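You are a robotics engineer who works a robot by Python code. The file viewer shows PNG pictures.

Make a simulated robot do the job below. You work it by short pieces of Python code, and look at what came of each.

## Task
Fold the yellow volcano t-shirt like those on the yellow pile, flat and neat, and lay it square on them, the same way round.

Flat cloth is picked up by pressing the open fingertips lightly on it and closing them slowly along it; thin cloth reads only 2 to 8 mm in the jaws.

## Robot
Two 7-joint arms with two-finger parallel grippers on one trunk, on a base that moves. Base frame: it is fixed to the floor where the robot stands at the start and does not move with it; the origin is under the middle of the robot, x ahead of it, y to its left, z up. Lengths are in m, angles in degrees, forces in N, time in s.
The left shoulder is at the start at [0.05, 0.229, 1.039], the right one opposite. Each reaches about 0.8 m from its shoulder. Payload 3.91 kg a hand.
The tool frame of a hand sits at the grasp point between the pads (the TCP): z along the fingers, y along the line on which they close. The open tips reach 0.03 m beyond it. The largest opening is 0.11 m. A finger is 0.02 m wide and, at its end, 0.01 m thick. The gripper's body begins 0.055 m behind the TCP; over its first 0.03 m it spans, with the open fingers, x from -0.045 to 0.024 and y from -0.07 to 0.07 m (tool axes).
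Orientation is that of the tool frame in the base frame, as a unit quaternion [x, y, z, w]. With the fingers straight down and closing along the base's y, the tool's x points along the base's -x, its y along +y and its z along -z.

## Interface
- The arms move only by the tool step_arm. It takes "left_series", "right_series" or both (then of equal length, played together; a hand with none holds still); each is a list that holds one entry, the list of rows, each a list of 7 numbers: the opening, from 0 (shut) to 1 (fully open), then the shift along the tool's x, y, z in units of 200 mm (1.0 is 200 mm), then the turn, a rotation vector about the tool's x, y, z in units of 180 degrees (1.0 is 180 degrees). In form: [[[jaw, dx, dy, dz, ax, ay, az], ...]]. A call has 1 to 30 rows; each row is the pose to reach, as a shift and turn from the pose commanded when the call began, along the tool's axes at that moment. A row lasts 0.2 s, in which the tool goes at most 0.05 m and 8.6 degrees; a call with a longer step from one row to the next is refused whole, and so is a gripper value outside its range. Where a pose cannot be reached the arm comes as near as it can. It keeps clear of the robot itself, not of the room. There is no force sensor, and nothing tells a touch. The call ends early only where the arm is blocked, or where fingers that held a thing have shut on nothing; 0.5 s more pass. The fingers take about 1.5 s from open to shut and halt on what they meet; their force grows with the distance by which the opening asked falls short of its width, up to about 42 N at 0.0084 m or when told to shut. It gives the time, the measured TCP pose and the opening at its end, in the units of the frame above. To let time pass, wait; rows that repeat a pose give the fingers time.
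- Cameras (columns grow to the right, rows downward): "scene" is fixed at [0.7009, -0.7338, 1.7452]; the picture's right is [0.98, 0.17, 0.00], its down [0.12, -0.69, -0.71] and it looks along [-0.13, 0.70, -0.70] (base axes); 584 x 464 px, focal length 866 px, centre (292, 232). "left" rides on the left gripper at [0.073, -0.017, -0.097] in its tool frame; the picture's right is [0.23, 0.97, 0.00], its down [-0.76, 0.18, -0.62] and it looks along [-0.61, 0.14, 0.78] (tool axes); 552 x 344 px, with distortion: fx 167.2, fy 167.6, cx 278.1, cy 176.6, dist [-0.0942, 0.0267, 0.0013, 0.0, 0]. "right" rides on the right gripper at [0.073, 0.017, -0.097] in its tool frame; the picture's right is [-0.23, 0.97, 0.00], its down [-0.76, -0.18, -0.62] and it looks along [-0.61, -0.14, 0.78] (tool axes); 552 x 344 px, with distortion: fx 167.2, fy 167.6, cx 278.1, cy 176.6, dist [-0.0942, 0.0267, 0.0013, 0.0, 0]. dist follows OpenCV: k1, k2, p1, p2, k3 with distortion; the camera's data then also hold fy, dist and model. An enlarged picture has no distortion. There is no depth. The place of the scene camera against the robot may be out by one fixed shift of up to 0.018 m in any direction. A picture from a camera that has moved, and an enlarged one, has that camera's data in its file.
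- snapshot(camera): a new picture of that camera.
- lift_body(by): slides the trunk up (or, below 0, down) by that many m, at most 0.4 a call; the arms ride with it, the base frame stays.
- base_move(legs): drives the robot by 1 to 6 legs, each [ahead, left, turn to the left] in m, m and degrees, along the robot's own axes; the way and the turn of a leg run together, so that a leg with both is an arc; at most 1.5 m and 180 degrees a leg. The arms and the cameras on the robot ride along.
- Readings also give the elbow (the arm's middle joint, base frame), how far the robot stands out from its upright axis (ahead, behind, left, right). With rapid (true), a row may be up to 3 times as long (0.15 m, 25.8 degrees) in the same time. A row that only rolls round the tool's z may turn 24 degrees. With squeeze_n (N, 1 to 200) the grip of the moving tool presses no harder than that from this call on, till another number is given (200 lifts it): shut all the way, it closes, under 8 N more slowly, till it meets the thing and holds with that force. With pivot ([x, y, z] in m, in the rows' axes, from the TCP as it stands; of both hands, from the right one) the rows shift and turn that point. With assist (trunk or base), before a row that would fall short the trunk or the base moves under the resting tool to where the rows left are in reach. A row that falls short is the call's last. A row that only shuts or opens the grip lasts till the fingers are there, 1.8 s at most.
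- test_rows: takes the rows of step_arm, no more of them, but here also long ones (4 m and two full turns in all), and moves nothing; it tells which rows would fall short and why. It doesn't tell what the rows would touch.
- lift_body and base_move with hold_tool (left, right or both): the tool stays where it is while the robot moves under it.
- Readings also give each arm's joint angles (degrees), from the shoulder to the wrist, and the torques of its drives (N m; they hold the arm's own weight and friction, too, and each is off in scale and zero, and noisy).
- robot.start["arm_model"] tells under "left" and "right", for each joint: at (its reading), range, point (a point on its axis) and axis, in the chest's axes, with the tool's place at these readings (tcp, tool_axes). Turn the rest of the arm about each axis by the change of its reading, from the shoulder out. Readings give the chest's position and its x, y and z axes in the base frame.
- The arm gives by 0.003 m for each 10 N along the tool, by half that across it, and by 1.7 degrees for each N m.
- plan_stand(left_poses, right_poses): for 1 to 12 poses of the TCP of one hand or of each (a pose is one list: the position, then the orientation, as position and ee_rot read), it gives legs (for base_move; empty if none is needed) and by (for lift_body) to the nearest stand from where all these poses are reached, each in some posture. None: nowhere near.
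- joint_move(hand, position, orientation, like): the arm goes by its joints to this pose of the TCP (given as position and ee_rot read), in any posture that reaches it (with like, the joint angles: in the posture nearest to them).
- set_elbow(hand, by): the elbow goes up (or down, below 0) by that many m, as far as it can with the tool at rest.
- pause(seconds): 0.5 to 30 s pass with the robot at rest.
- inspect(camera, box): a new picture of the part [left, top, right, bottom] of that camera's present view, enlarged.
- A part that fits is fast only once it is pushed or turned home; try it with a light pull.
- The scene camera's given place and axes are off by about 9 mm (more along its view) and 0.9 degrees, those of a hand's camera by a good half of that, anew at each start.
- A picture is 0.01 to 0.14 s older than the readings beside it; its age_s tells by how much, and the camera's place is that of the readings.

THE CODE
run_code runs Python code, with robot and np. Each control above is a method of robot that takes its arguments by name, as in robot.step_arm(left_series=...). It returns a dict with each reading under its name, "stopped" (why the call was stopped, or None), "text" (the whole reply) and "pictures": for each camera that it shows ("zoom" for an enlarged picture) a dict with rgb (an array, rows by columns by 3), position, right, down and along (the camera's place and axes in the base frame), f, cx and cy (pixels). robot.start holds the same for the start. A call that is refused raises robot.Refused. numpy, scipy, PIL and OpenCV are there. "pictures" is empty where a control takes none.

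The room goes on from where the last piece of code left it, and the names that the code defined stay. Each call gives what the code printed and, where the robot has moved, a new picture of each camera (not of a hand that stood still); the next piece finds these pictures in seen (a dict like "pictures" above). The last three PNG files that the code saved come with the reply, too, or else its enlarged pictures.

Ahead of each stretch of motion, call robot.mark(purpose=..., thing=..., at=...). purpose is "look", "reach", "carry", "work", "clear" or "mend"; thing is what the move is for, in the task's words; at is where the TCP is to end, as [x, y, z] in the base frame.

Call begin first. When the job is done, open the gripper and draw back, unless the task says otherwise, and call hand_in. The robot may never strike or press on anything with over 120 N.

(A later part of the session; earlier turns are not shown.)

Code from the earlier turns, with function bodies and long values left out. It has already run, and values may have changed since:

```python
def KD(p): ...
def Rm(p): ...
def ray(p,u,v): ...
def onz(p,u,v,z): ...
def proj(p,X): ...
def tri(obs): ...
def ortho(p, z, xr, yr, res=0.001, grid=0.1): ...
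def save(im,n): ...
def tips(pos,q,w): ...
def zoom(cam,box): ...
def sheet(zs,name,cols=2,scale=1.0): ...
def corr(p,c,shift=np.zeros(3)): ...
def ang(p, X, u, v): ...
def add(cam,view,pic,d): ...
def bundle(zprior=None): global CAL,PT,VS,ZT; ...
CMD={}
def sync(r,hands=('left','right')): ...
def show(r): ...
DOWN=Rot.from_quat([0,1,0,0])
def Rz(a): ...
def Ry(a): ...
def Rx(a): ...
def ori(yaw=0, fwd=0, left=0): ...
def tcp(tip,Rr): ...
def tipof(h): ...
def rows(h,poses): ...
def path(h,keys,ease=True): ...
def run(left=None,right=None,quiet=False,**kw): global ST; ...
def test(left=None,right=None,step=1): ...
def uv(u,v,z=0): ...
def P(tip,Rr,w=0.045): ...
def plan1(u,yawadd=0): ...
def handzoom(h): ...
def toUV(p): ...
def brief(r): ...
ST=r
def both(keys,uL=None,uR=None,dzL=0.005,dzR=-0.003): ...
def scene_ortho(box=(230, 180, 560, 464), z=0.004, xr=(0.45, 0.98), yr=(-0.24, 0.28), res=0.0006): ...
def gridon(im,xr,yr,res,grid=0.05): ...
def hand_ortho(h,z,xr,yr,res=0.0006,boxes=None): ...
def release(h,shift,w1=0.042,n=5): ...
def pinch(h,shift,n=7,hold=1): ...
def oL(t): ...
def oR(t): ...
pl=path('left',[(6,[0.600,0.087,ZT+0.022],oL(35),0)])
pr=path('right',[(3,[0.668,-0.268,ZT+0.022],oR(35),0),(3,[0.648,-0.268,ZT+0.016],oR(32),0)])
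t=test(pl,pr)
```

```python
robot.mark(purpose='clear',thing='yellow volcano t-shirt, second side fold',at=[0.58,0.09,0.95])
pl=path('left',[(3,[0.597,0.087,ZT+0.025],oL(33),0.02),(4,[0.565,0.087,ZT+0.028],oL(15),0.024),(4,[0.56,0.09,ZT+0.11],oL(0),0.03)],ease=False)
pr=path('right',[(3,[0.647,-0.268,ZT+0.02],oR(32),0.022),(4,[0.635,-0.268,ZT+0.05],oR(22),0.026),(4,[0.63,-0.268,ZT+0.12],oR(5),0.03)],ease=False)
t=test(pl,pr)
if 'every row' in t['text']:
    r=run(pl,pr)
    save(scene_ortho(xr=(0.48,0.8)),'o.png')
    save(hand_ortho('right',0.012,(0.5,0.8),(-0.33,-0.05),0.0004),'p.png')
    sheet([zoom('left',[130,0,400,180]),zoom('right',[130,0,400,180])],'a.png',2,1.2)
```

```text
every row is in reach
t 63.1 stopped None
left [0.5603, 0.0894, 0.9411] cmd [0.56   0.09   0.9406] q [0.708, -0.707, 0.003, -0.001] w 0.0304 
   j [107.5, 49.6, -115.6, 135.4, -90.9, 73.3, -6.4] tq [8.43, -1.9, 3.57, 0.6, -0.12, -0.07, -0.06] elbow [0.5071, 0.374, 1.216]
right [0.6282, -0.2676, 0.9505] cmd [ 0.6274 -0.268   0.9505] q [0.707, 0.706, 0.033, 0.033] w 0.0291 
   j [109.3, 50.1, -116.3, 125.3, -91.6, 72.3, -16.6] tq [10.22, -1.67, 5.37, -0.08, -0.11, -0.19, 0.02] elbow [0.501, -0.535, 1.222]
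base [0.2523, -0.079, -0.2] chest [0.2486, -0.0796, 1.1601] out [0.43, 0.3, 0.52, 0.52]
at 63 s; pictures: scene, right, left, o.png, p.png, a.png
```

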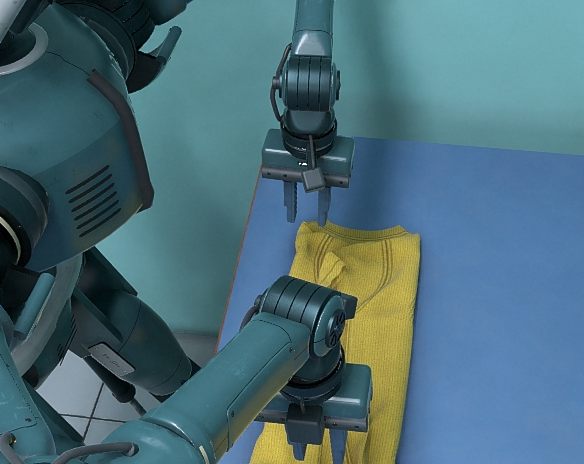

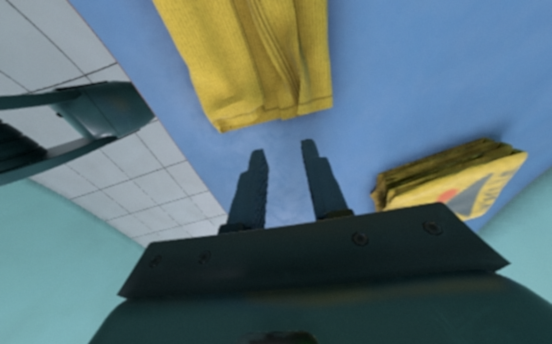

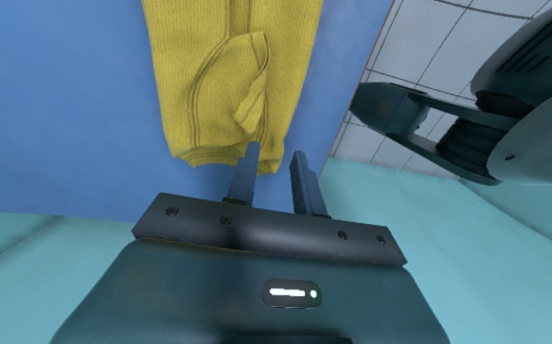

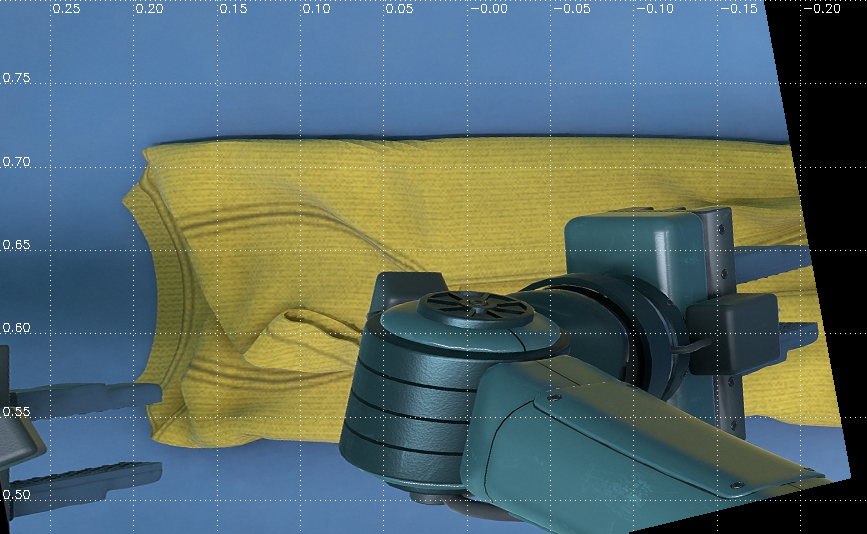

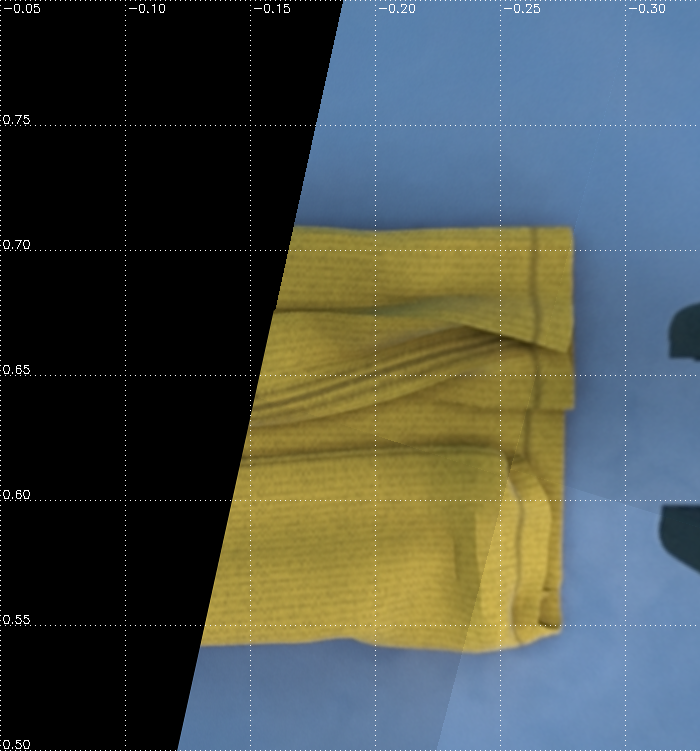

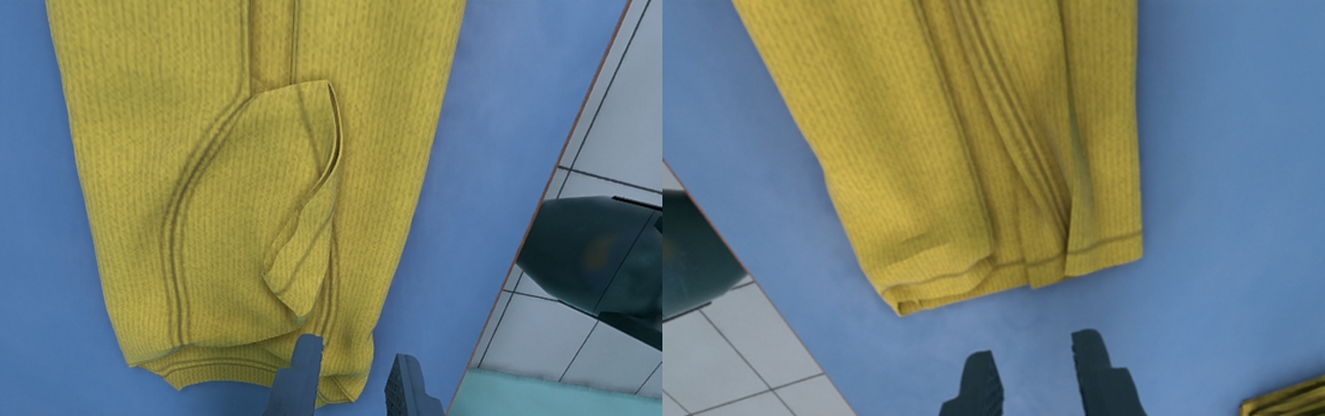

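```python
sheet([zoom('left',[205,20,295,150]),zoom('right',[240,0,345,130]),zoom('scene',[295,225,385,300])],'a.png',2,1.3)
save(hand_ortho('left',0.018,(0.5,0.76),(-0.02,0.24),0.0004),'p.png')
```

```text
at 63 s; pictures: a.png, p.png
```

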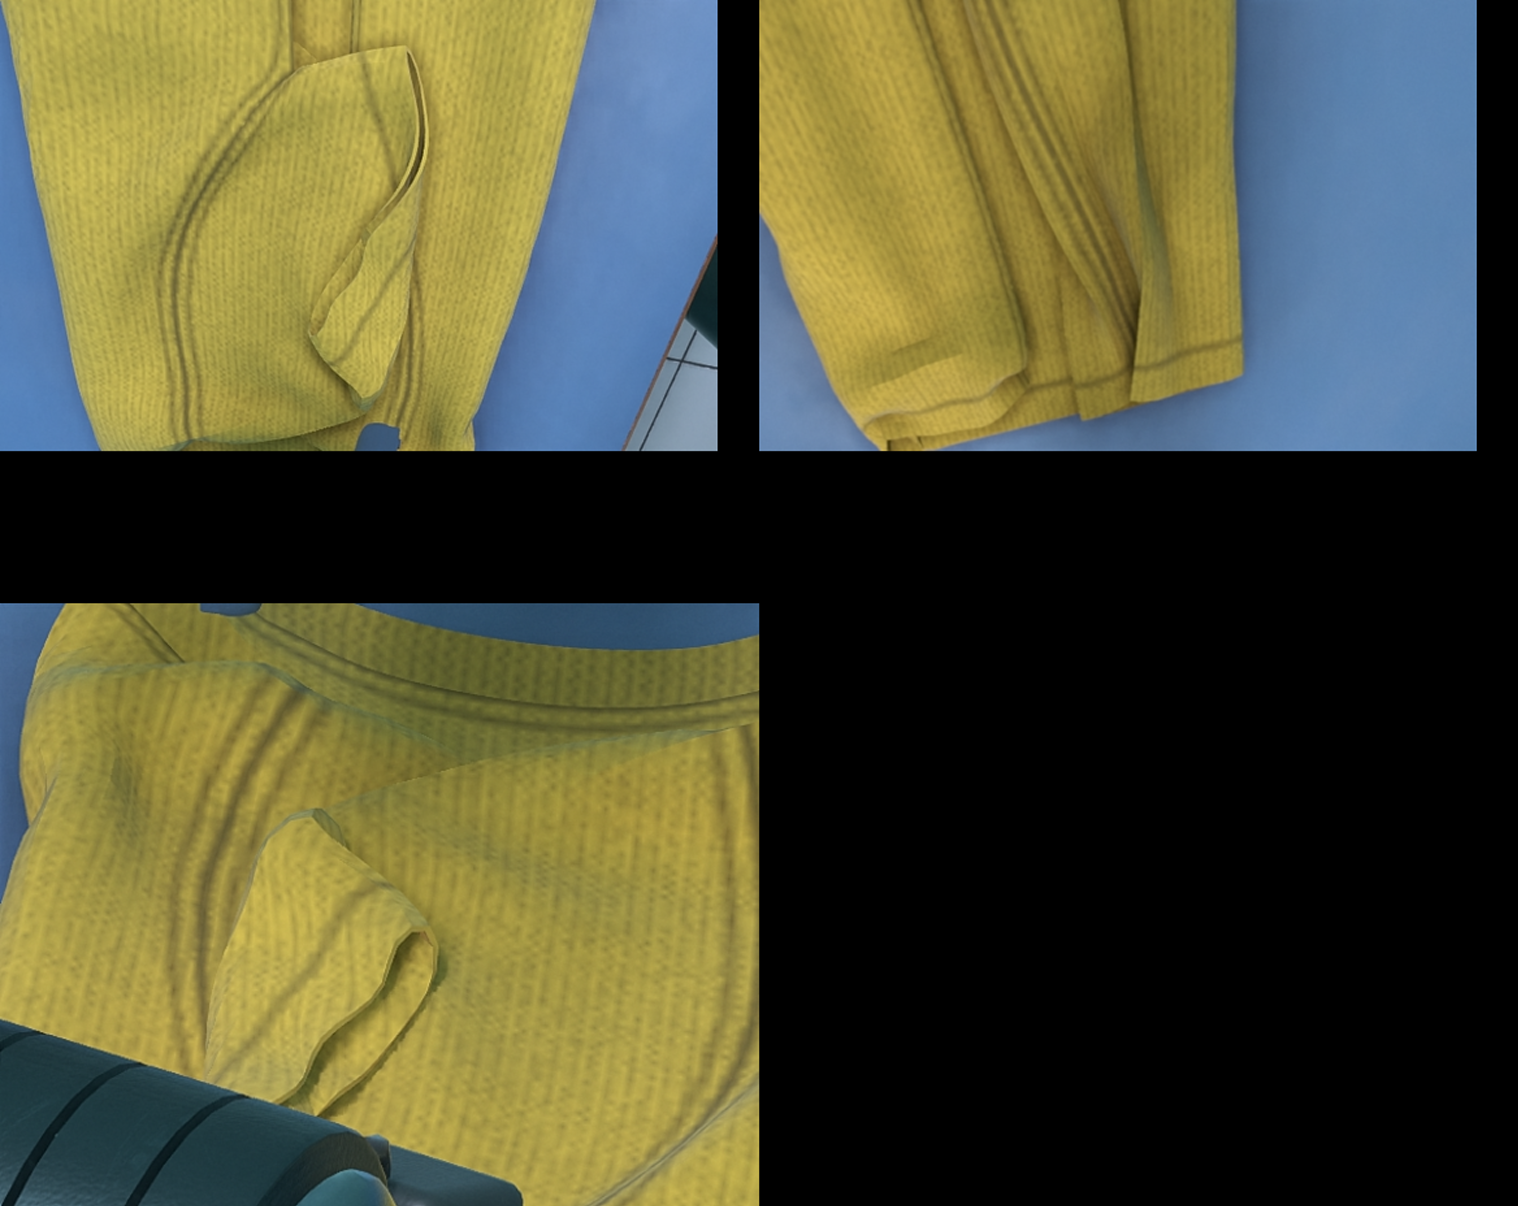

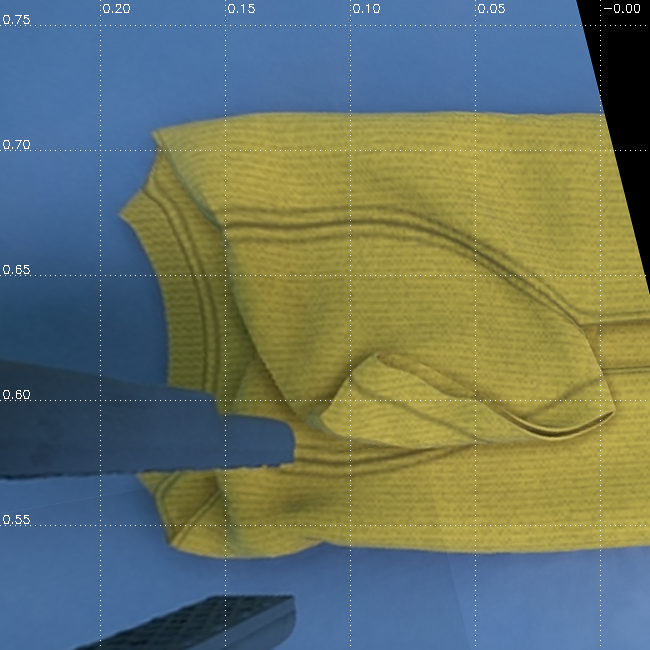

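```python
robot.mark(purpose='work',thing='yellow volcano t-shirt, smooth cuff and hem panel',at=[0.60,0.088,0.84])
OL=ori(90,0);OR=ori(-90,0)
pl=path('left',[(5,[0.642,0.088,ZT+0.05],OL,0.014),(4,[0.644,0.088,ZT+0.008],OL,0.014)])
pr=path('right',[(5,[0.67,-0.224,ZT+0.045],OR,0.037),(4,[0.673,-0.222,ZT+0.0005],OR,0.037)])
t=test(pl,pr)
if 'every row' in t['text']:
    r=run(pl,pr,quiet=True);brief(r)
    sheet([zoom('left',[170,50,380,200]),zoom('right',[170,50,380,200])],'a.png',2,1.3)
```

```text
every row is in reach
left dz 0.0021 tipz 0.0080 [ 0.0001 -0.0007  0.0021] [9.48, -0.22, 3.26, 1.35, -0.08, -0.2, -0.07] 0.0144
right dz 0.0027 tipz 0.0005 [0.0005 0.001  0.0027] [10.39, -0.67, 4.08, 0.1, -0.08, -0.26, -0.12] 0.0352
at 65 s; pictures: scene, right, left, a.png
```

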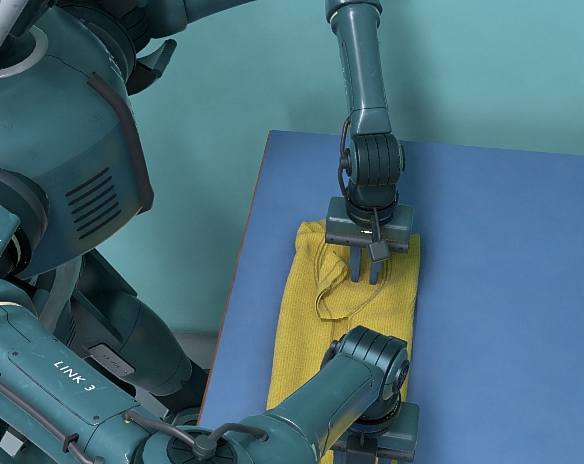

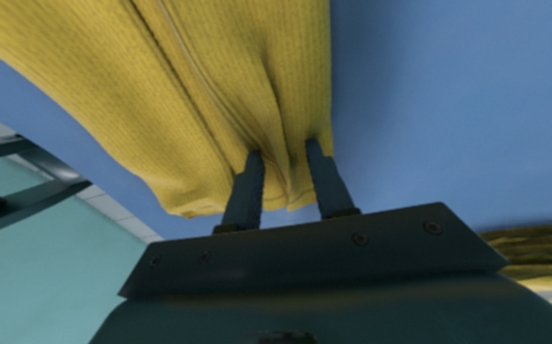

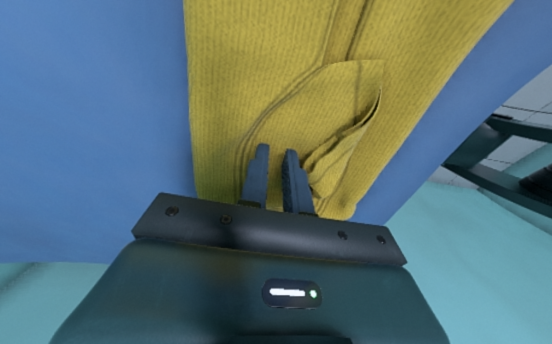

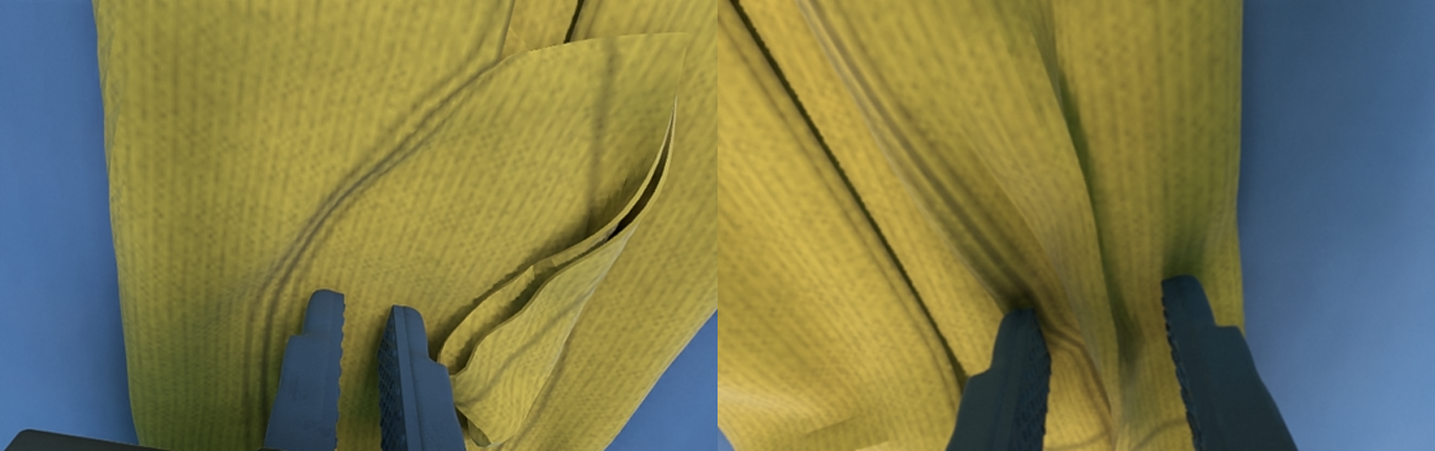

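```python
n=8
pl=[(tcp([0.644-0.04*i/n,0.088,ZT+0.0100],OL),OL,(0.014+0.08*i/n)/0.11) for i in range(1,n+1)]
pr=[(tcp([0.673+0.004*i/n,-0.222,ZT+0.001],OR),OR,(0.037+0.028*i/n)/0.11) for i in range(1,n+1)]
r=run(pl,pr,quiet=True);brief(r)
sheet([zoom('left',[170,50,380,200]),zoom('right',[170,50,380,200])],'a.png',2,1.3)
save(scene_ortho(xr=(0.48,0.8)),'o.png')
```

```text
left dz 0.0007 tipz 0.0100 [-0.0001  0.0001  0.0007] [9.44, -0.4, 3.44, 1.71, 0.12, 0.1, -0.09] 0.0938
right dz 0.0019 tipz 0.0010 [0.0008 0.0009 0.0019] [11.29, -0.45, 4.63, 0.28, 0.1, -0.1, -0.05] 0.0648
at 67 s; pictures: scene, right, left, a.png, o.png
```

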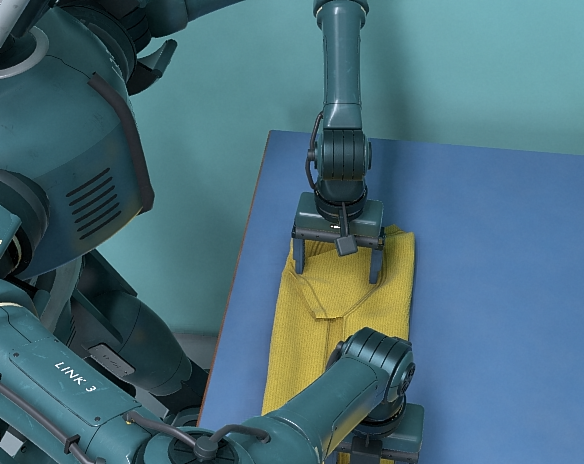

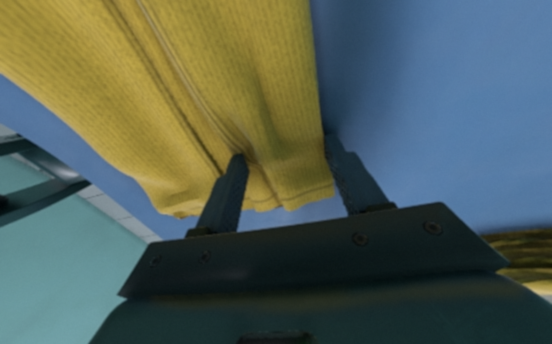

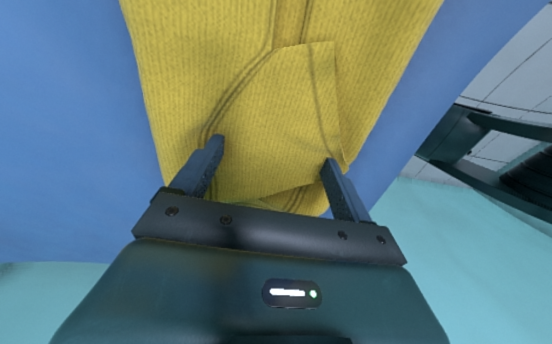

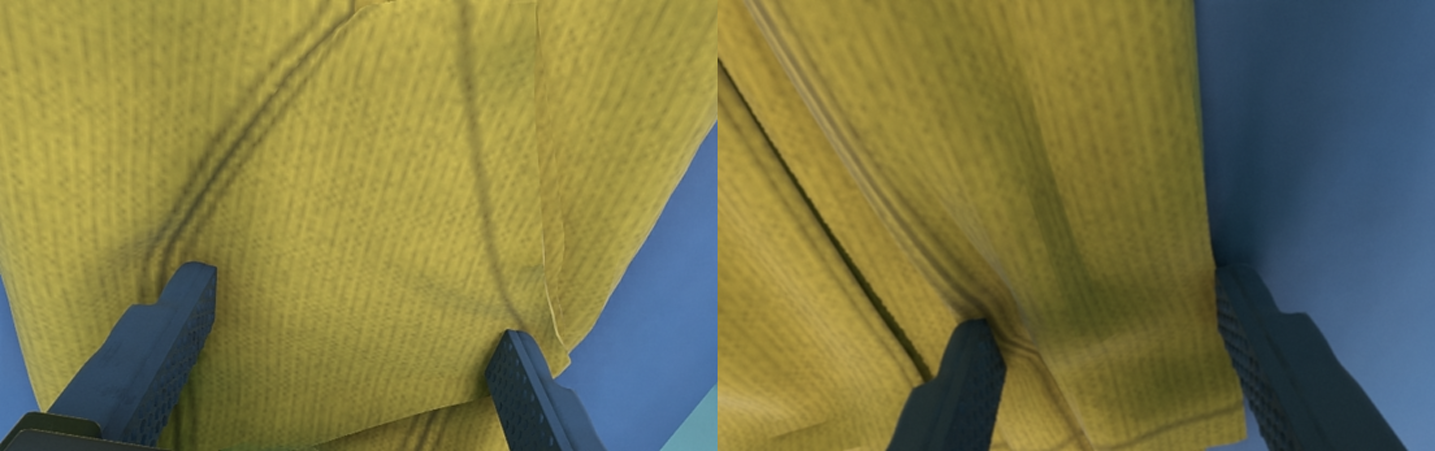

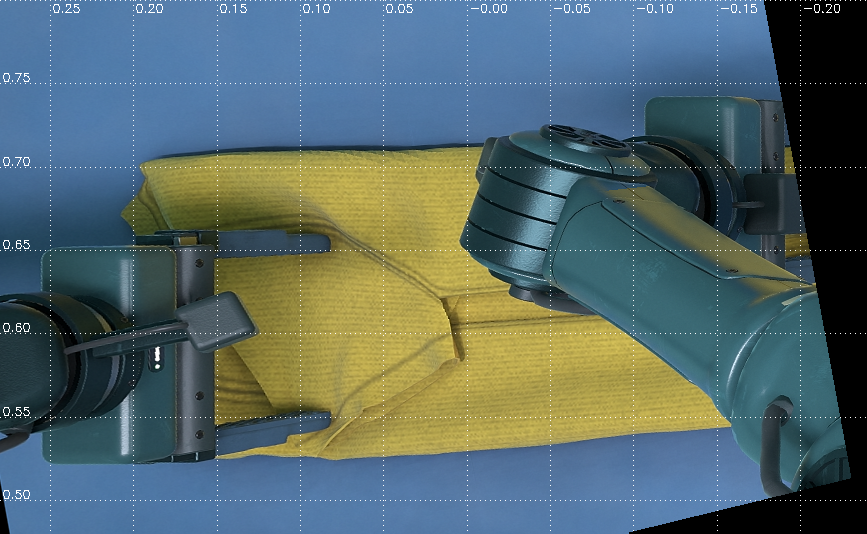

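```python
def basepose(): 
    c=ST['chest position']; a=np.array(ST['chest axes']); return np.array([c[0],c[1],c[2]]),ST['robot x, y, heading'][2]
def tob(poses,B):
    c,hd=basepose(); dR=Rz(hd-B[3]); b=np.array(B[:3])
    return [(c+dR.apply(p-b),dR*Rr,j) for p,Rr,j in poses]
def hL(phi=0,lean=24,turn=0): return Rz(turn)*Rx(phi)*Ry(-lean)*Rz(180)*DOWN
def hR(phi=0,lean=18,turn=0): return Rz(turn)*Rx(phi)*Ry(lean)*DOWN
def stage3(D,lL=26,lR=16,phi=-30):
    out={}
    for h,x,f,l in(('left',0.56,hL,lL),('right',0.69,hR,lR)):
        ks=[(-0.25,0.15,0),(-0.25,0,0),(-0.25-D,0.04,5),(-0.2-D,0.14,0),(-0.04-D,0.2,-15),(0.1-D,0.12,phi),(0.17-D,0.03,phi),(0.17-D,0.0,0),(0.15-D,0.15,5),(0.08-D,0.3,10)]
        out[h]=[P([x,y,ZT+z],f(p,l,1.5),0.03) for y,z,p in ks]
    return out
def tt(B,o,pre=None):
    l,r_=tob(o['left'],B),tob(o['right'],B)
    if pre: l=pre[0]+l; r_=pre[1]+r_
    r=robot.test_rows(left_series=[rows('left',l)],right_series=[rows('right',r_)]); print(B,r['text'][:700],'\n')
up=([P(tipof('left')+[0,0,0.15],CMD['left'][1])],[P(tipof('right')+[0,0,0.15],CMD['right'][1])])
for B,D in[((0.23,-0.19,1.16,30),0.18),((0.23,-0.15,1.16,30),0.12),((0.22,-0.15,1.16,40),0.12),((0.24,-0.15,1.16,15),0.12)]:
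    tt(B,stage3(D),up)
```

```text
(0.23, -0.19, 1.16, 30) left hand would fall short: row 2, 4, 5, 6 (row 2: the arm would meet the other arm; short by 0.008 m and 1.0 degrees; another posture of the arm reaches the last pose; with assist the robot looks for a place from which the rows are in reach) 

(0.23, -0.15, 1.16, 30) left hand would fall short: row 2, 3, 4, 5, 6 (row 2: joint 2 at its end (1 is at the shoulder); short by 0.046 m and 7.0 degrees; another posture of the arm reaches the last pose; with assist the robot looks for a place from which the rows are in reach)
right hand would fall short: row 8 (row 8: the arm is stretched; short by 0.01 m and 0.0 degrees; another posture of the arm reaches the last pose; with assist the robot looks for a place from which the rows are in reach) 

(0.22, -0.15, 1.16, 40) left hand would fall short: row 2, 3, 4, 5, 6 (row 2: the arm would meet the other arm; short by 0.094 m and 11.0 degrees; another posture of the arm reaches the last pose; with assist the robot looks for a place from which the rows are in reach) 

(0.24, -0.15, 1.16, 15) left hand would fall short: row 4, 5 (row 4: the arm would meet the robot's body; short by 0.101 m and 5.0 degrees; another posture of the arm reaches the last pose; with assist the robot looks for a place from which the rows are in reach)
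right hand would fall short: row 8, 9 (row 8: joint 2, 6 at its end (1 is at the shoulder); short by 0.101 m and 0.0 degrees; another posture of the arm reaches the last pose; with assist the robot looks for a place from which the rows are in reach)
at 67 s; pictures: scene
```

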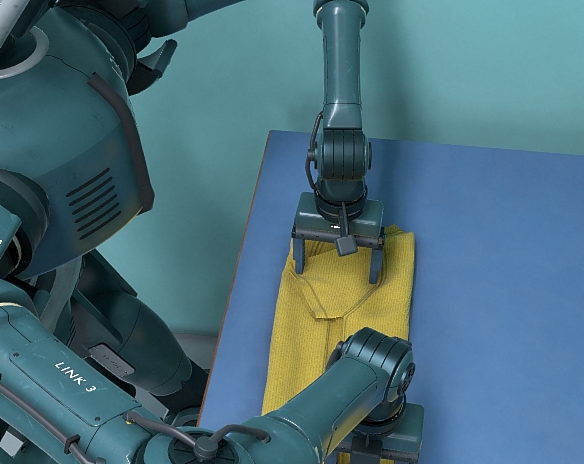

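```python
def stage3(lL=24,lR=18,phi=-30):
    out={}
    for h,x,f,l in(('left',0.56,hL,lL),('right',0.69,hR,lR)):
        ks=[(-0.25,0.15,0),(-0.25,0,0),(-0.25,0.1,0),(-0.24,0.25,0),(-0.15,0.17,phi*0.7),(-0.06,0.03,phi),(-0.06,0.0,0),(-0.08,0.15,5),(-0.14,0.34,10)]
        out[h]=[P([x,y,ZT+z],f(p,l,1.5),0.03) for y,z,p in ks]
    return out
for B in[(0.21,-0.47,1.16,35),(0.21,-0.40,1.16,35),(0.2,-0.45,1.16,25),(0.2,-0.5,1.16,45),(0.2,-0.38,1.16,20)]:
    tt(B,stage3(),up)
```

```text
(0.21, -0.47, 1.16, 35) right hand would fall short: row 6, 7, 8, 9, 10 (row 6: the arm is stretched; short by 0.058 m and 9.0 degrees; the last pose is in reach with the trunk moved by 0.05 m; with assist the robot looks for a place from which the rows are in reach) 

(0.21, -0.4, 1.16, 35) right hand would fall short: row 7, 8, 9 (row 7: joint 6 at its end (1 is at the shoulder); short by 0.171 m and 9.0 degrees; another posture of the arm reaches the last pose; with assist the robot looks for a place from which the rows are in reach) 

(0.2, -0.45, 1.16, 25) right hand would fall short: row 6, 7, 8, 9, 10 (row 6: the arm is stretched; short by 0.094 m and 16.0 degrees; no clear posture reaches the last pose from here; it does with the base 0.1 m ahead and 0.0 to the left; it does with the tool turned by [11.0, -26.0, -10.0] degrees about the base axes; with assist the robot looks for a place from which the rows are in reach) 

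(0.2, -0.5, 1.16, 45) right hand would fall short: row 6, 7, 8, 9, 10 (row 6: joint 6 at its end (1 is at the shoulder); short by 0.047 m and 8.0 degrees; another posture of the arm reaches the last pose; with assist the robot looks for a place from which the rows are in reach) 

(0.2, -0.38, 1.16, 20) right hand would fall short: row 6, 7, 8, 9, 10 (row 6: joint 2, 6 at its end (1 is at the shoulder); short by 0.058 m and 9.0 degrees; the last pose is in reach with the trunk moved by 0.05 m; with assist the robot looks for a place from which the rows are in reach)
at 67 s; pictures: scene
```

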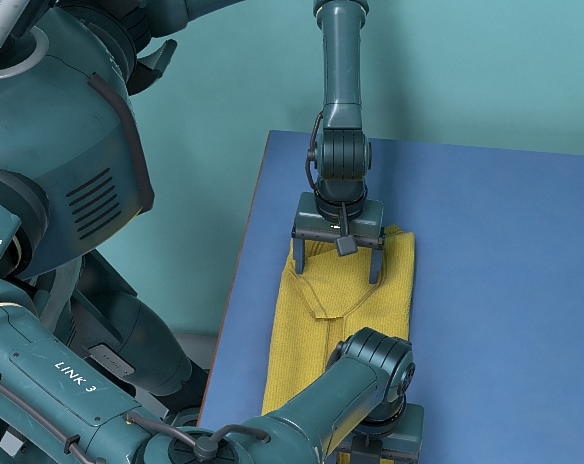

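```python
def tq(B,o,pre=None):
    l,r_=tob(o['left'],B),tob(o['right'],B)
    if pre: l=pre[0]+l; r_=pre[1]+r_
    r=robot.test_rows(left_series=[rows('left',l)],right_series=[rows('right',r_)])
    return 'OK' if 'every row' in r['text'] else ' | '.join(x[:5]+x[x.find('short:')+6:][:90] for x in r['text'].split('\n'))
for (lL,lR,phi) in[(28,10,-20),(24,14,-20),(28,10,-30)]:
  for B in[(0.21,-0.40,1.16,35),(0.21,-0.34,1.16,35),(0.21,-0.34,1.16,25),(0.21,-0.30,1.16,25),(0.21,-0.38,1.16,45),(0.21,-0.36,1.24,35)]:
    print(lL,lR,phi,B,tq(B,stage3(lL,lR,phi),up))
```

```text
28 10 -20 (0.21, -0.4, 1.16, 35) right row 7, 8 (row 7: the arm is stretched; short by 0.105 m and 4.0 degrees; another posture 
28 10 -20 (0.21, -0.34, 1.16, 35) right row 7 (row 7: the arm is stretched; short by 0.028 m and 1.0 degrees; another posture of 
28 10 -20 (0.21, -0.34, 1.16, 25) right row 7, 8 (row 7: joint 2 at its end (1 is at the shoulder); short by 0.09 m and 3.0 degre
28 10 -20 (0.21, -0.3, 1.16, 25) right row 7, 8 (row 7: joint 2 at its end (1 is at the shoulder); short by 0.04 m and 1.0 degre
28 10 -20 (0.21, -0.38, 1.16, 45) right row 7 (row 7: the arm is stretched; short by 0.018 m and 1.0 degrees; another posture of 
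28 10 -20 (0.21, -0.36, 1.24, 35) right row 7, 8 (row 7: the arm is stretched; short by 0.074 m and 3.0 degrees; another posture 
24 14 -20 (0.21, -0.4, 1.16, 35) right row 7, 8, 9 (row 7: the arm is stretched; short by 0.119 m and 4.0 degrees; another postu
24 14 -20 (0.21, -0.34, 1.16, 35) right row 7, 8 (row 7: the arm is stretched; short by 0.041 m and 1.0 degrees; another posture 
24 14 -20 (0.21, -0.34, 1.16, 25) right row 7, 8 (row 7: joint 2 at its end (1 is at the shoulder); short by 0.106 m and 4.0 degr
24 14 -20 (0.21, -0.3, 1.16, 25) right row 7, 8 (row 7: the arm is stretched; short by 0.054 m and 2.0 degrees; another posture 
24 14 -20 (0.21, -0.38, 1.16, 45) right row 7, 8 (row 7: the arm is stretched; short by 0.029 m and 1.0 degrees; another posture 
24 14 -20 (0.21, -0.36, 1.24, 35) right row 7, 8 (row 7: joint 4 at its end (1 is at the shoulder); short by 0.086 m and 4.0 degr
28 10 -30 (0.21, -0.4, 1.16, 35) right row 7, 8 (row 7: the arm is stretched; short by 0.144 m and 8.0 degrees; another posture 
28 10 -30 (0.21, -0.34, 1.16, 35) right row 7, 8 (row 7: joint 4 at its end (1 is at the shoulder); short by 0.069 m and 3.0 degr
28 10 -30 (0.21, -0.34, 1.16, 25) right row 7, 8 (row 7: joint 2 at its end (1 is at the shoulder); short by 0.128 m and 7.0 degr
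28 10 -30 (0.21, -0.3, 1.16, 25) right row 7, 8 (row 7: joint 2 at its end (1 is at the shoulder); short by 0.08 m and 4.0 degre
28 10 -30 (0.21, -0.38, 1.16, 45) right row 7, 8 (row 7: the arm is stretched; short by 0.059 m and 3.0 degrees; another posture 
28 10 -30 (0.21, -0.36, 1.24, 35) right row 7, 8 (row 7: the arm is stretched; short by 0.11 m and 6.0 degrees; another posture o
at 67 s; pictures: scene
```

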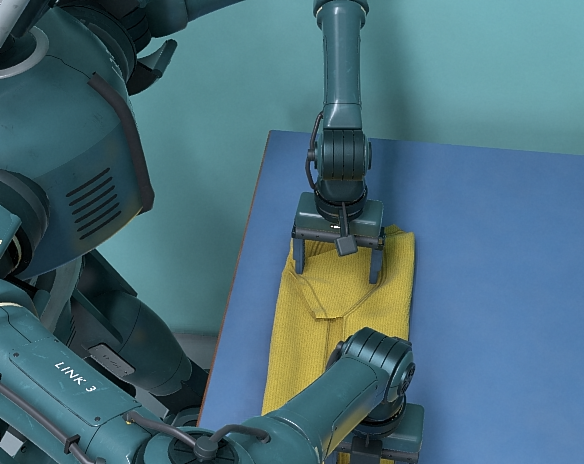

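```python
def stage3(lL=24,lR=18,phi=-30,D=0.0):
    out={}
    for h,x,f,l in(('left',0.56,hL,lL),('right',0.69,hR,lR)):
        ks=[(-0.25,0.15,0),(-0.25,0,0),(-0.25-D/2,0.1,0),(-0.24-D,0.25,0),(-0.15-D,0.17,phi*0.7),(-0.06-D,0.03,phi),(-0.06-D,0.0,0),(-0.08-D,0.15,5),(-0.14-D,0.34,10)]
        out[h]=[P([x,y,ZT+z],f(p,l,1.5),0.03) for y,z,p in ks]
    return out
for (lL,lR,phi,D) in[(26,13,-22,0.0),(26,13,-22,0.04)]:
  for B in[(0.21,-0.32,1.16,40),(0.21,-0.28,1.16,40),(0.21,-0.28,1.16,32),(0.21,-0.25,1.16,32),(0.21,-0.32,1.16,48),(0.21,-0.3,1.08,40),(0.21,-0.34,1.08,45)]:
    print(lL,lR,phi,D,B,tq(B,stage3(lL,lR,phi,D),up))
```

```text
26 13 -22 0.0 (0.21, -0.32, 1.16, 40) OK
26 13 -22 0.0 (0.21, -0.28, 1.16, 40) OK
26 13 -22 0.0 (0.21, -0.28, 1.16, 32) OK
26 13 -22 0.0 (0.21, -0.25, 1.16, 32) OK
26 13 -22 0.0 (0.21, -0.32, 1.16, 48) OK
26 13 -22 0.0 (0.21, -0.3, 1.08, 40) OK
26 13 -22 0.0 (0.21, -0.34, 1.08, 45) OK
26 13 -22 0.04 (0.21, -0.32, 1.16, 40) OK
26 13 -22 0.04 (0.21, -0.28, 1.16, 40) OK
26 13 -22 0.04 (0.21, -0.28, 1.16, 32) OK
26 13 -22 0.04 (0.21, -0.25, 1.16, 32) OK
26 13 -22 0.04 (0.21, -0.32, 1.16, 48) OK
26 13 -22 0.04 (0.21, -0.3, 1.08, 40) OK
26 13 -22 0.04 (0.21, -0.34, 1.08, 45) OK
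at 67 s; pictures: scene
```

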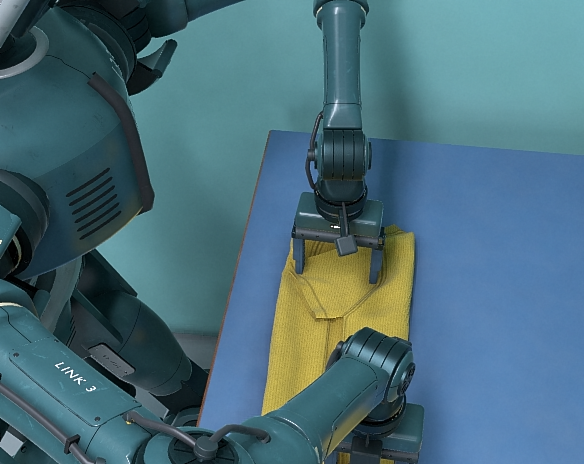

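```python
PC=np.array([0.803,-0.544,0.858]);PA=9.5
PU=np.array([np.cos(np.radians(PA)),np.sin(np.radians(PA)),0]);PV=np.array([-PU[1],PU[0],0])
def stage4(lL=26,lR=13):
    out={}
    for h,v,f,l in(('left',0.065,hL,lL),('right',-0.065,hR,lR)):
        ks=[(-0.05,0.31,25),(0.15,0.31,50),(0.26,0.28,60),(0.2,0.2,58),(0.1,0.09,60),(0.02,0.015,68),(-0.06,0.02,68)]
        out[h]=[P(PC+PU*s+PV*v+[0,0,z],f(p,l,PA-90),0.03) for s,z,p in ks]
    return out
pre=stage3(26,13,-22); B3=(0.21,-0.29,1.16,38)
pre2=(up[0]+tob([pre['left'][i] for i in(0,8)],B3),up[1]+tob([pre['right'][i] for i in(0,8)],B3))
for B in[(0.26,-0.5,1.16,5),(0.26,-0.45,1.16,0),(0.26,-0.55,1.16,8),(0.26,-0.40,1.16,-10),(0.23,-0.40,1.16,-15)]:
    print(B,tq(B,stage4(),pre2))
```

```text
(0.26, -0.5, 1.16, 5) left  row 9, 10 (row 9: joint 5 at its end (1 is at the shoulder); short by 0.11 m and 8.0 degr
(0.26, -0.45, 1.16, 0) left  row 9, 10 (row 9: joint 5 at its end (1 is at the shoulder); short by 0.11 m and 7.0 degr
(0.26, -0.55, 1.16, 8) left  row 9, 10 (row 9: joint 5 at its end (1 is at the shoulder); short by 0.099 m and 7.0 deg | right row 9, 10 (row 9: joint 5 at its end (1 is at the shoulder); short by 0.091 m and 6.0 deg
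(0.26, -0.4, 1.16, -10) left  row 9, 10 (row 9: joint 3, 5 at its end (1 is at the shoulder); short by 0.057 m and 5.0  | right row 6 (row 6: the arm is stretched; short by 0.027 m and 2.0 degrees; another posture of 
(0.23, -0.4, 1.16, -15) left  row 9, 10 (row 9: joint 3, 5 at its end (1 is at the shoulder); short by 0.086 m and 6.0  | right row 6, 7 (row 6: the arm is stretched; short by 0.103 m and 9.0 degrees; another posture
at 67 s; pictures: scene
```

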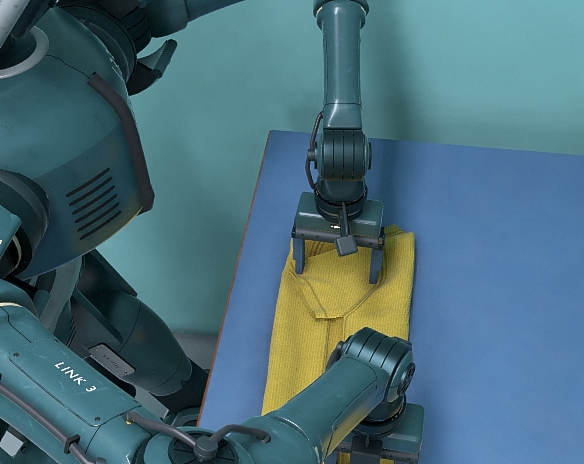

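```python
def stage4(lL=26,lR=13,pe=68):
    out={}
    for h,v,f,l in(('left',0.065,hL,lL),('right',-0.065,hR,lR)):
        ks=[(-0.05,0.31,25),(0.15,0.31,55),(0.26,0.28,65),(0.2,0.2,60),(0.1,0.09,pe),(0.02,0.015,pe),(-0.06,0.02,pe)]
        out[h]=[P(PC+PU*s+PV*v+[0,0,z],f(p,l,PA-90),0.03) for s,z,p in ks]
    return out
for pe in(65,55,45):
  for B in[(0.26,-0.5,1.16,5),(0.26,-0.5,1.08,5),(0.26,-0.5,1.02,5),(0.26,-0.55,1.02,9)]:
    print(pe,B,tq(B,stage4(pe=pe),pre2))
```

```text
65 (0.26, -0.5, 1.16, 5) left  row 8, 9, 10 (row 8: joint 5 at its end (1 is at the shoulder); short by 0.036 m and 1.0 
65 (0.26, -0.5, 1.08, 5) left  row 9, 10 (row 9: joint 5 at its end (1 is at the shoulder); short by 0.079 m and 0.0 deg
65 (0.26, -0.5, 1.02, 5) left  row 9 (row 9: joint 5 at its end (1 is at the shoulder); short by 0.006 m and 0.0 degrees
65 (0.26, -0.55, 1.02, 9) left  row 6, 9, 10 (row 6: the arm is stretched; short by 0.012 m and 1.0 degrees; another post | right row 10 (row 10: joint 5 at its end (1 is at the shoulder); short by 0.031 m and 0.0 degre
55 (0.26, -0.5, 1.16, 5) left  row 9, 10 (row 9: joint 5 at its end (1 is at the shoulder); short by 0.051 m and 0.0 deg
55 (0.26, -0.5, 1.08, 5) OK
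55 (0.26, -0.5, 1.02, 5) OK
55 (0.26, -0.55, 1.02, 9) left  row 6 (row 6: the arm is stretched; short by 0.012 m and 1.0 degrees; another posture of 
45 (0.26, -0.5, 1.16, 5) OK
45 (0.26, -0.5, 1.08, 5) OK
45 (0.26, -0.5, 1.02, 5) OK
45 (0.26, -0.55, 1.02, 9) left  row 6 (row 6: the arm is stretched; short by 0.012 m and 1.0 degrees; another posture of
at 67 s; pictures: scene
```

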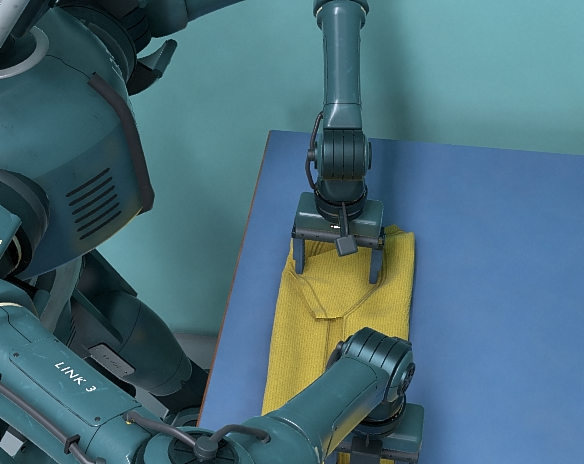

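```python
B3=(0.205,-0.29,1.1595,38)
def tipP(p): return p[0]+p[1].apply([0,0,0.03])
hl=tob([P([0.56,-0.22,ZT+0.17],hL(0,24,1.5))],B3)[0]; hr=tob([P([0.70,-0.24,ZT+0.17],hR(0,13,1.5))],B3)[0]
print(tipP(hl),tipP(hr))
robot.mark(purpose='reach',thing='yellow volcano t-shirt, hem',at=[0.56,-0.25,0.84])
pl=path('left',[(3,tipof('left')+[0,0,0.05],CMD['left'][1],0.09),(13,tipP(hl),hl[1],0.05)])
pr=path('right',[(3,tipof('right')+[0,0,0.05],CMD['right'][1],0.065),(13,tipP(hr),hr[1],0.05)])
t=test(pl,pr)
def arc(B):
    x,y,hd=ST['robot x, y, heading']; c=ST['chest position']
    th=np.radians(B[3]-hd); net=Rz(-hd).apply([B[0]-c[0],B[1]-c[1],0])
    k=1 if abs(th)<1e-4 else (th/2)/np.sin(th/2); a=k*Rz(-np.degrees(th)/2).apply(net)
    return [float(a[0]),float(a[1]),float(np.degrees(th))]
print(arc(B3))
if 'every row' in t['text']:
    r=run(pl,pr)
    if not r['stopped']:
        r=robot.base_move(legs=[arc(B3)]); ST=r; sync(r); show(r)
```

```text
[ 0.57056778 -0.243925    0.96751695] [ 0.66821958 -0.34621931  0.96751695]
every row is in reach
[-0.11123122867642737, -0.18869546001677848, 38.2]
t 71.1 stopped None
left [0.5616, -0.2369, 0.9949] cmd [ 0.5608 -0.2366  0.9949] q [0.929, -0.307, 0.197, 0.067] w 0.0498 
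   j [105.8, -7.9, -98.4, 107.0, -102.2, 70.9, 82.8] tq [10.09, 2.24, 5.26, 0.01, -0.5, -0.13, -0.07] elbow [0.5919, 0.087, 1.2391]
right [0.6738, -0.3499, 0.9961] cmd [ 0.6736 -0.3503  0.9967] q [0.313, 0.943, 0.036, -0.109] w 0.0502 
   j [106.0, 58.0, -106.8, 101.6, -69.4, 87.9, -102.1] tq [11.96, -1.51, 5.98, -0.57, 0.23, 0.05, -0.02] elbow [0.4728, -0.561, 1.203]
base [0.2523, -0.079, -0.2] chest [0.2485, -0.0794, 1.1592] out [0.52, 0.3, 0.3, 0.55]
t 73.5 stopped None
left [0.5513, -0.2215, 0.9949] cmd [ 0.5513 -0.2215  0.9949] q [0.978, 0.016, 0.208, -0.002] w 0.0498 
   j [105.8, -7.8, -98.4, 107.1, -102.3, 70.9, 82.8] tq [10.33, 1.55, 5.52, -0.61, -0.42, -0.09, -0.11] elbow [0.3738, 0.0512, 1.2389]
right [0.7099, -0.2404, 0.9964] cmd [ 0.7099 -0.2404  0.9964] q [-0.015, 0.993, -0.002, -0.115] w 0.0502 
   j [106.1, 58.0, -106.8, 101.6, -69.4, 87.9, -102.0] tq [11.71, -1.14, 5.95, -0.59, 0.28, 0.0, -0.06] elbow [0.6841, -0.5309, 1.203]
base [0.205, -0.2898, 38.5] chest [0.2088, -0.2932, 1.1588] out [0.52, 0.3, 0.3, 0.55]
at 74 s; pictures: scene, right, left
```

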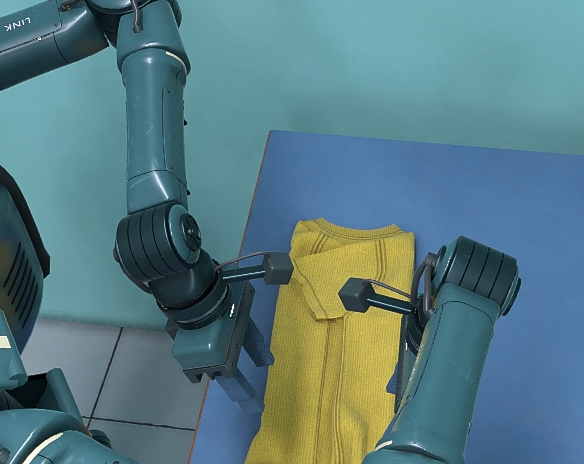

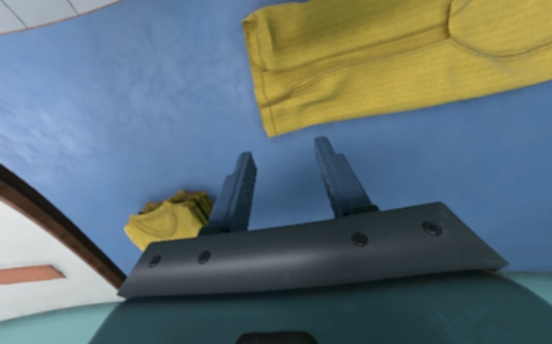

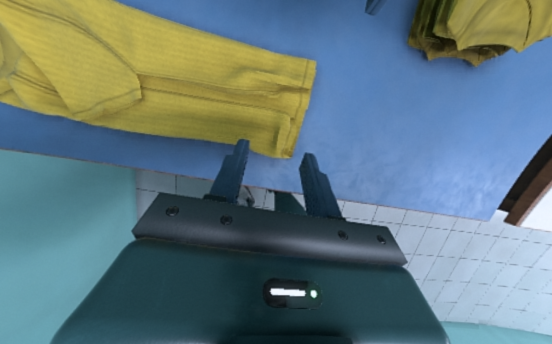

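```python
save(scene_ortho(xr=(0.48,0.78),z=0.008),'o.png')
VSH={'left':np.array([0.002,-0.001,-0.003]),'right':np.array([-0.002,0.001,0.003])}
save(np.vstack([hand_ortho('left',0.008,(0.49,0.76),(-0.33,0.1),0.0005),hand_ortho('right',0.008,(0.49,0.76),(-0.33,0.1),0.0005)]),'p.png')
sheet([zoom('left',[200,35,340,170]),zoom('right',[215,0,355,145]),zoom('left',[400,0,552,80]),zoom('right',[110,175,240,260])],'a.png',2,1.3)
```

```text
at 74 s; pictures: o.png, p.png, a.png
```

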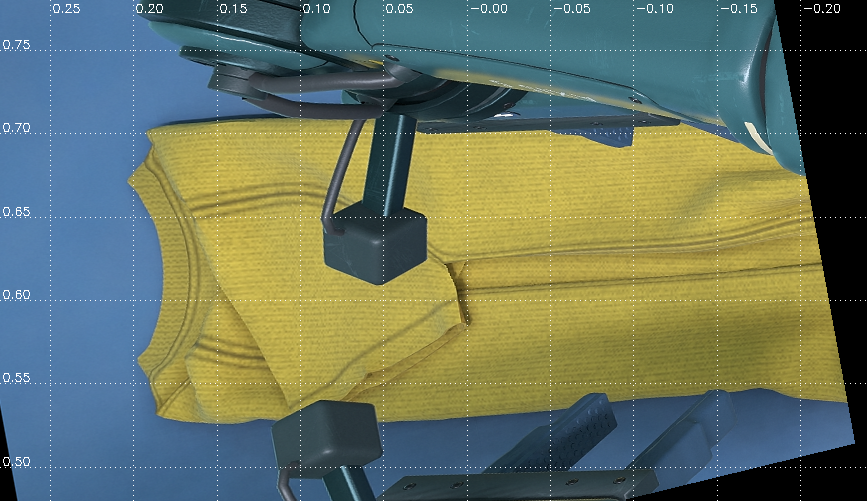

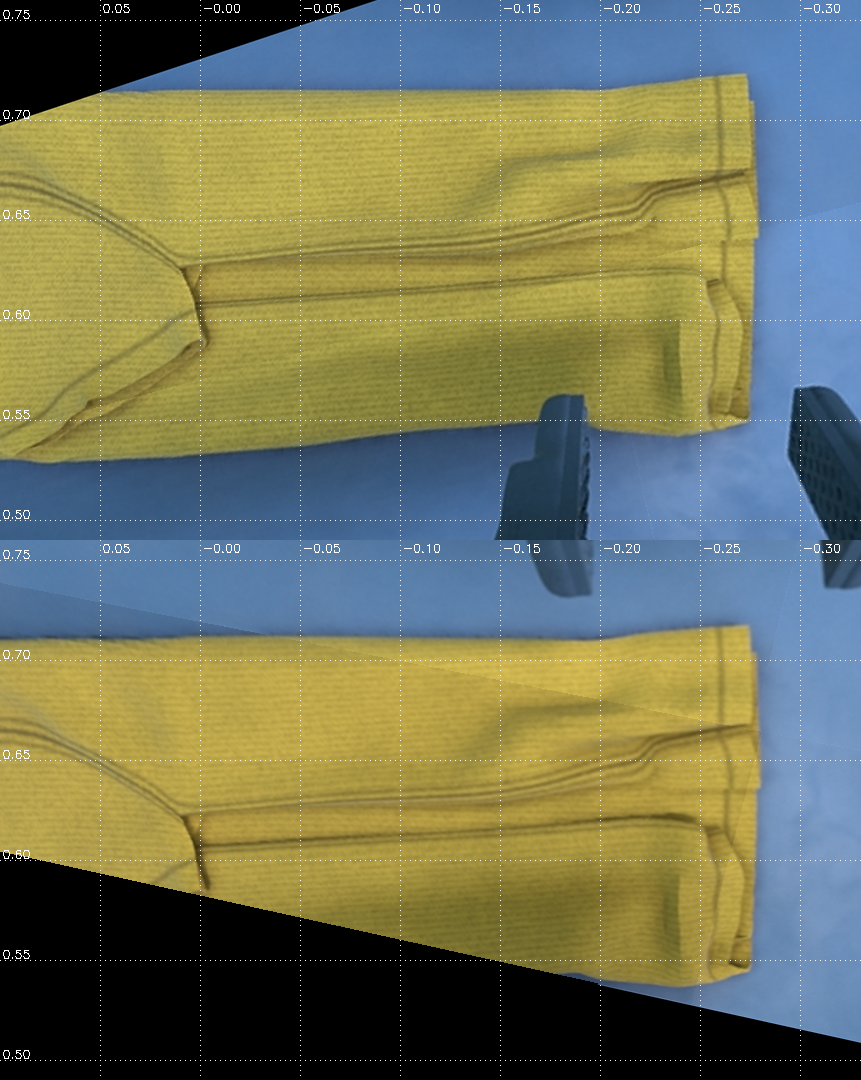

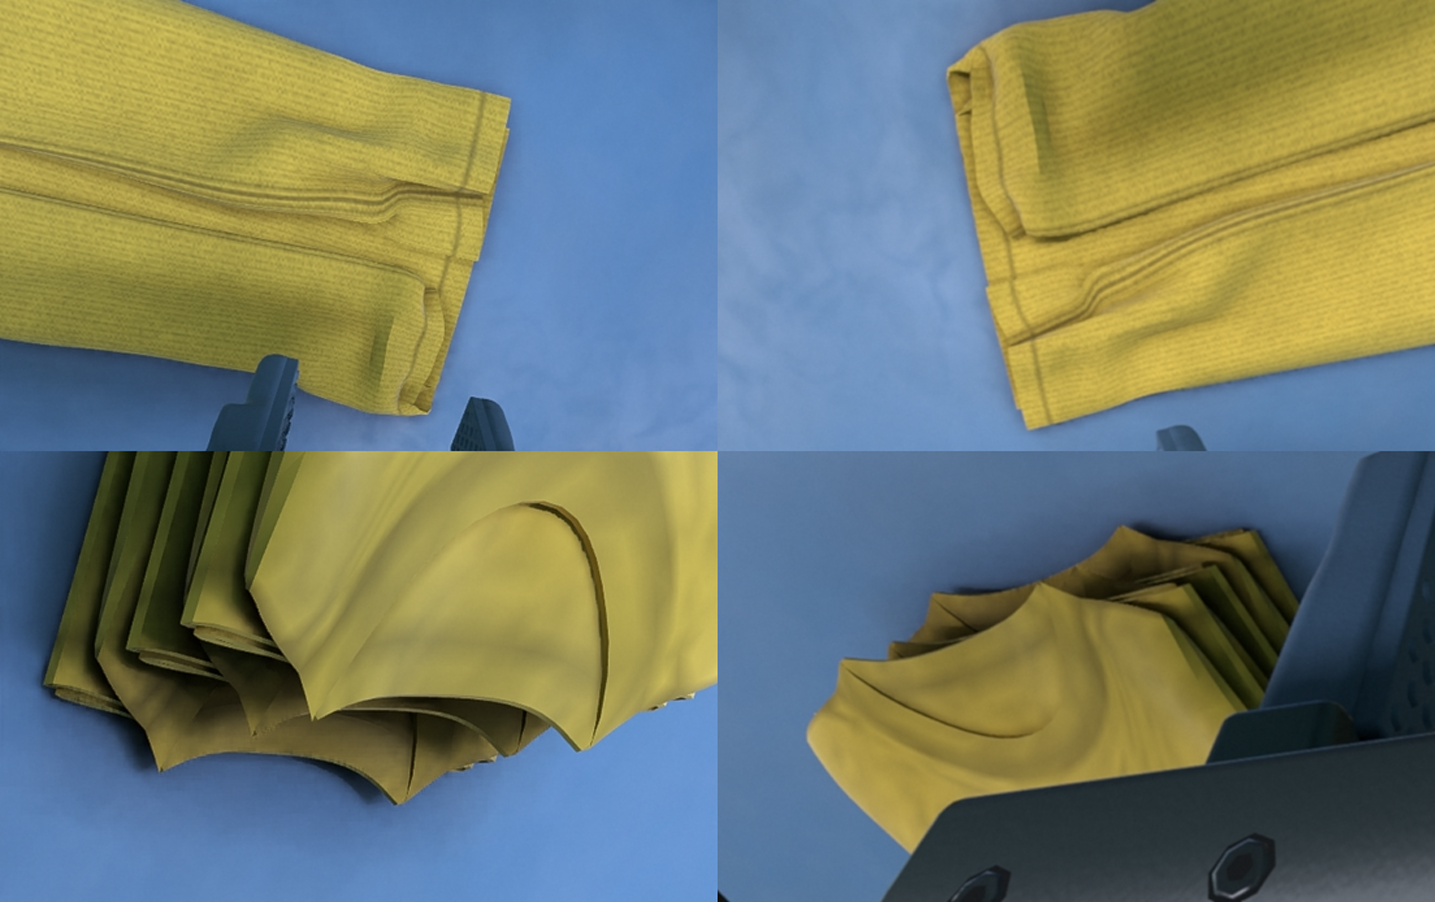

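```python
LL,LR,TN=24,14,1.0
def byinner(h,pin,phi,w,sgn=1,turn=None):
    turn=TN if turn is None else turn
    Rr=(hL(phi,LL,turn) if h=='left' else hR(phi,LR,turn)); e=(Rz(turn)*Rx(phi)).apply([0,sgn,0])
    return np.array(pin)-e*w/2,Rr
INL=np.array([0.573,-0.231,ZT]);INR=np.array([0.697,-0.235,ZT])
def key(n,h,pin,phi,w,sgn=1): t_,R_=byinner(h,pin,phi,w,sgn); return (n,t_,R_,w)
pl=path('left',[key(5,'left',INL+[-0.003,0,0.05],5,0.05),key(4,'left',INL+[0,0,0.013],5,0.05)])
pr=path('right',[key(5,'right',INR+[0.002,0,0.05],5,0.05),key(4,'right',INR+[0,0,0.008],5,0.05)])
t=test(pl,pr)
if 'every row' in t['text']:
    r=run(pl,pr,quiet=True);brief(r)
    sheet([zoom('left',[190,80,370,200]),zoom('right',[190,80,370,200])],'a.png',2,1.4)
```

```text
every row is in reach
left dz 0.0010 tipz 0.0108 [-0.0002 -0.0005  0.001 ] [9.61, -1.94, 4.97, 1.68, -0.5, -0.08, -0.06] 0.0498
right dz 0.0004 tipz 0.0058 [ 0.0005 -0.0001  0.0004] [11.27, 0.34, 5.55, 0.93, 0.27, -0.01, -0.01] 0.0502
at 76 s; pictures: scene, right, left, a.png
```

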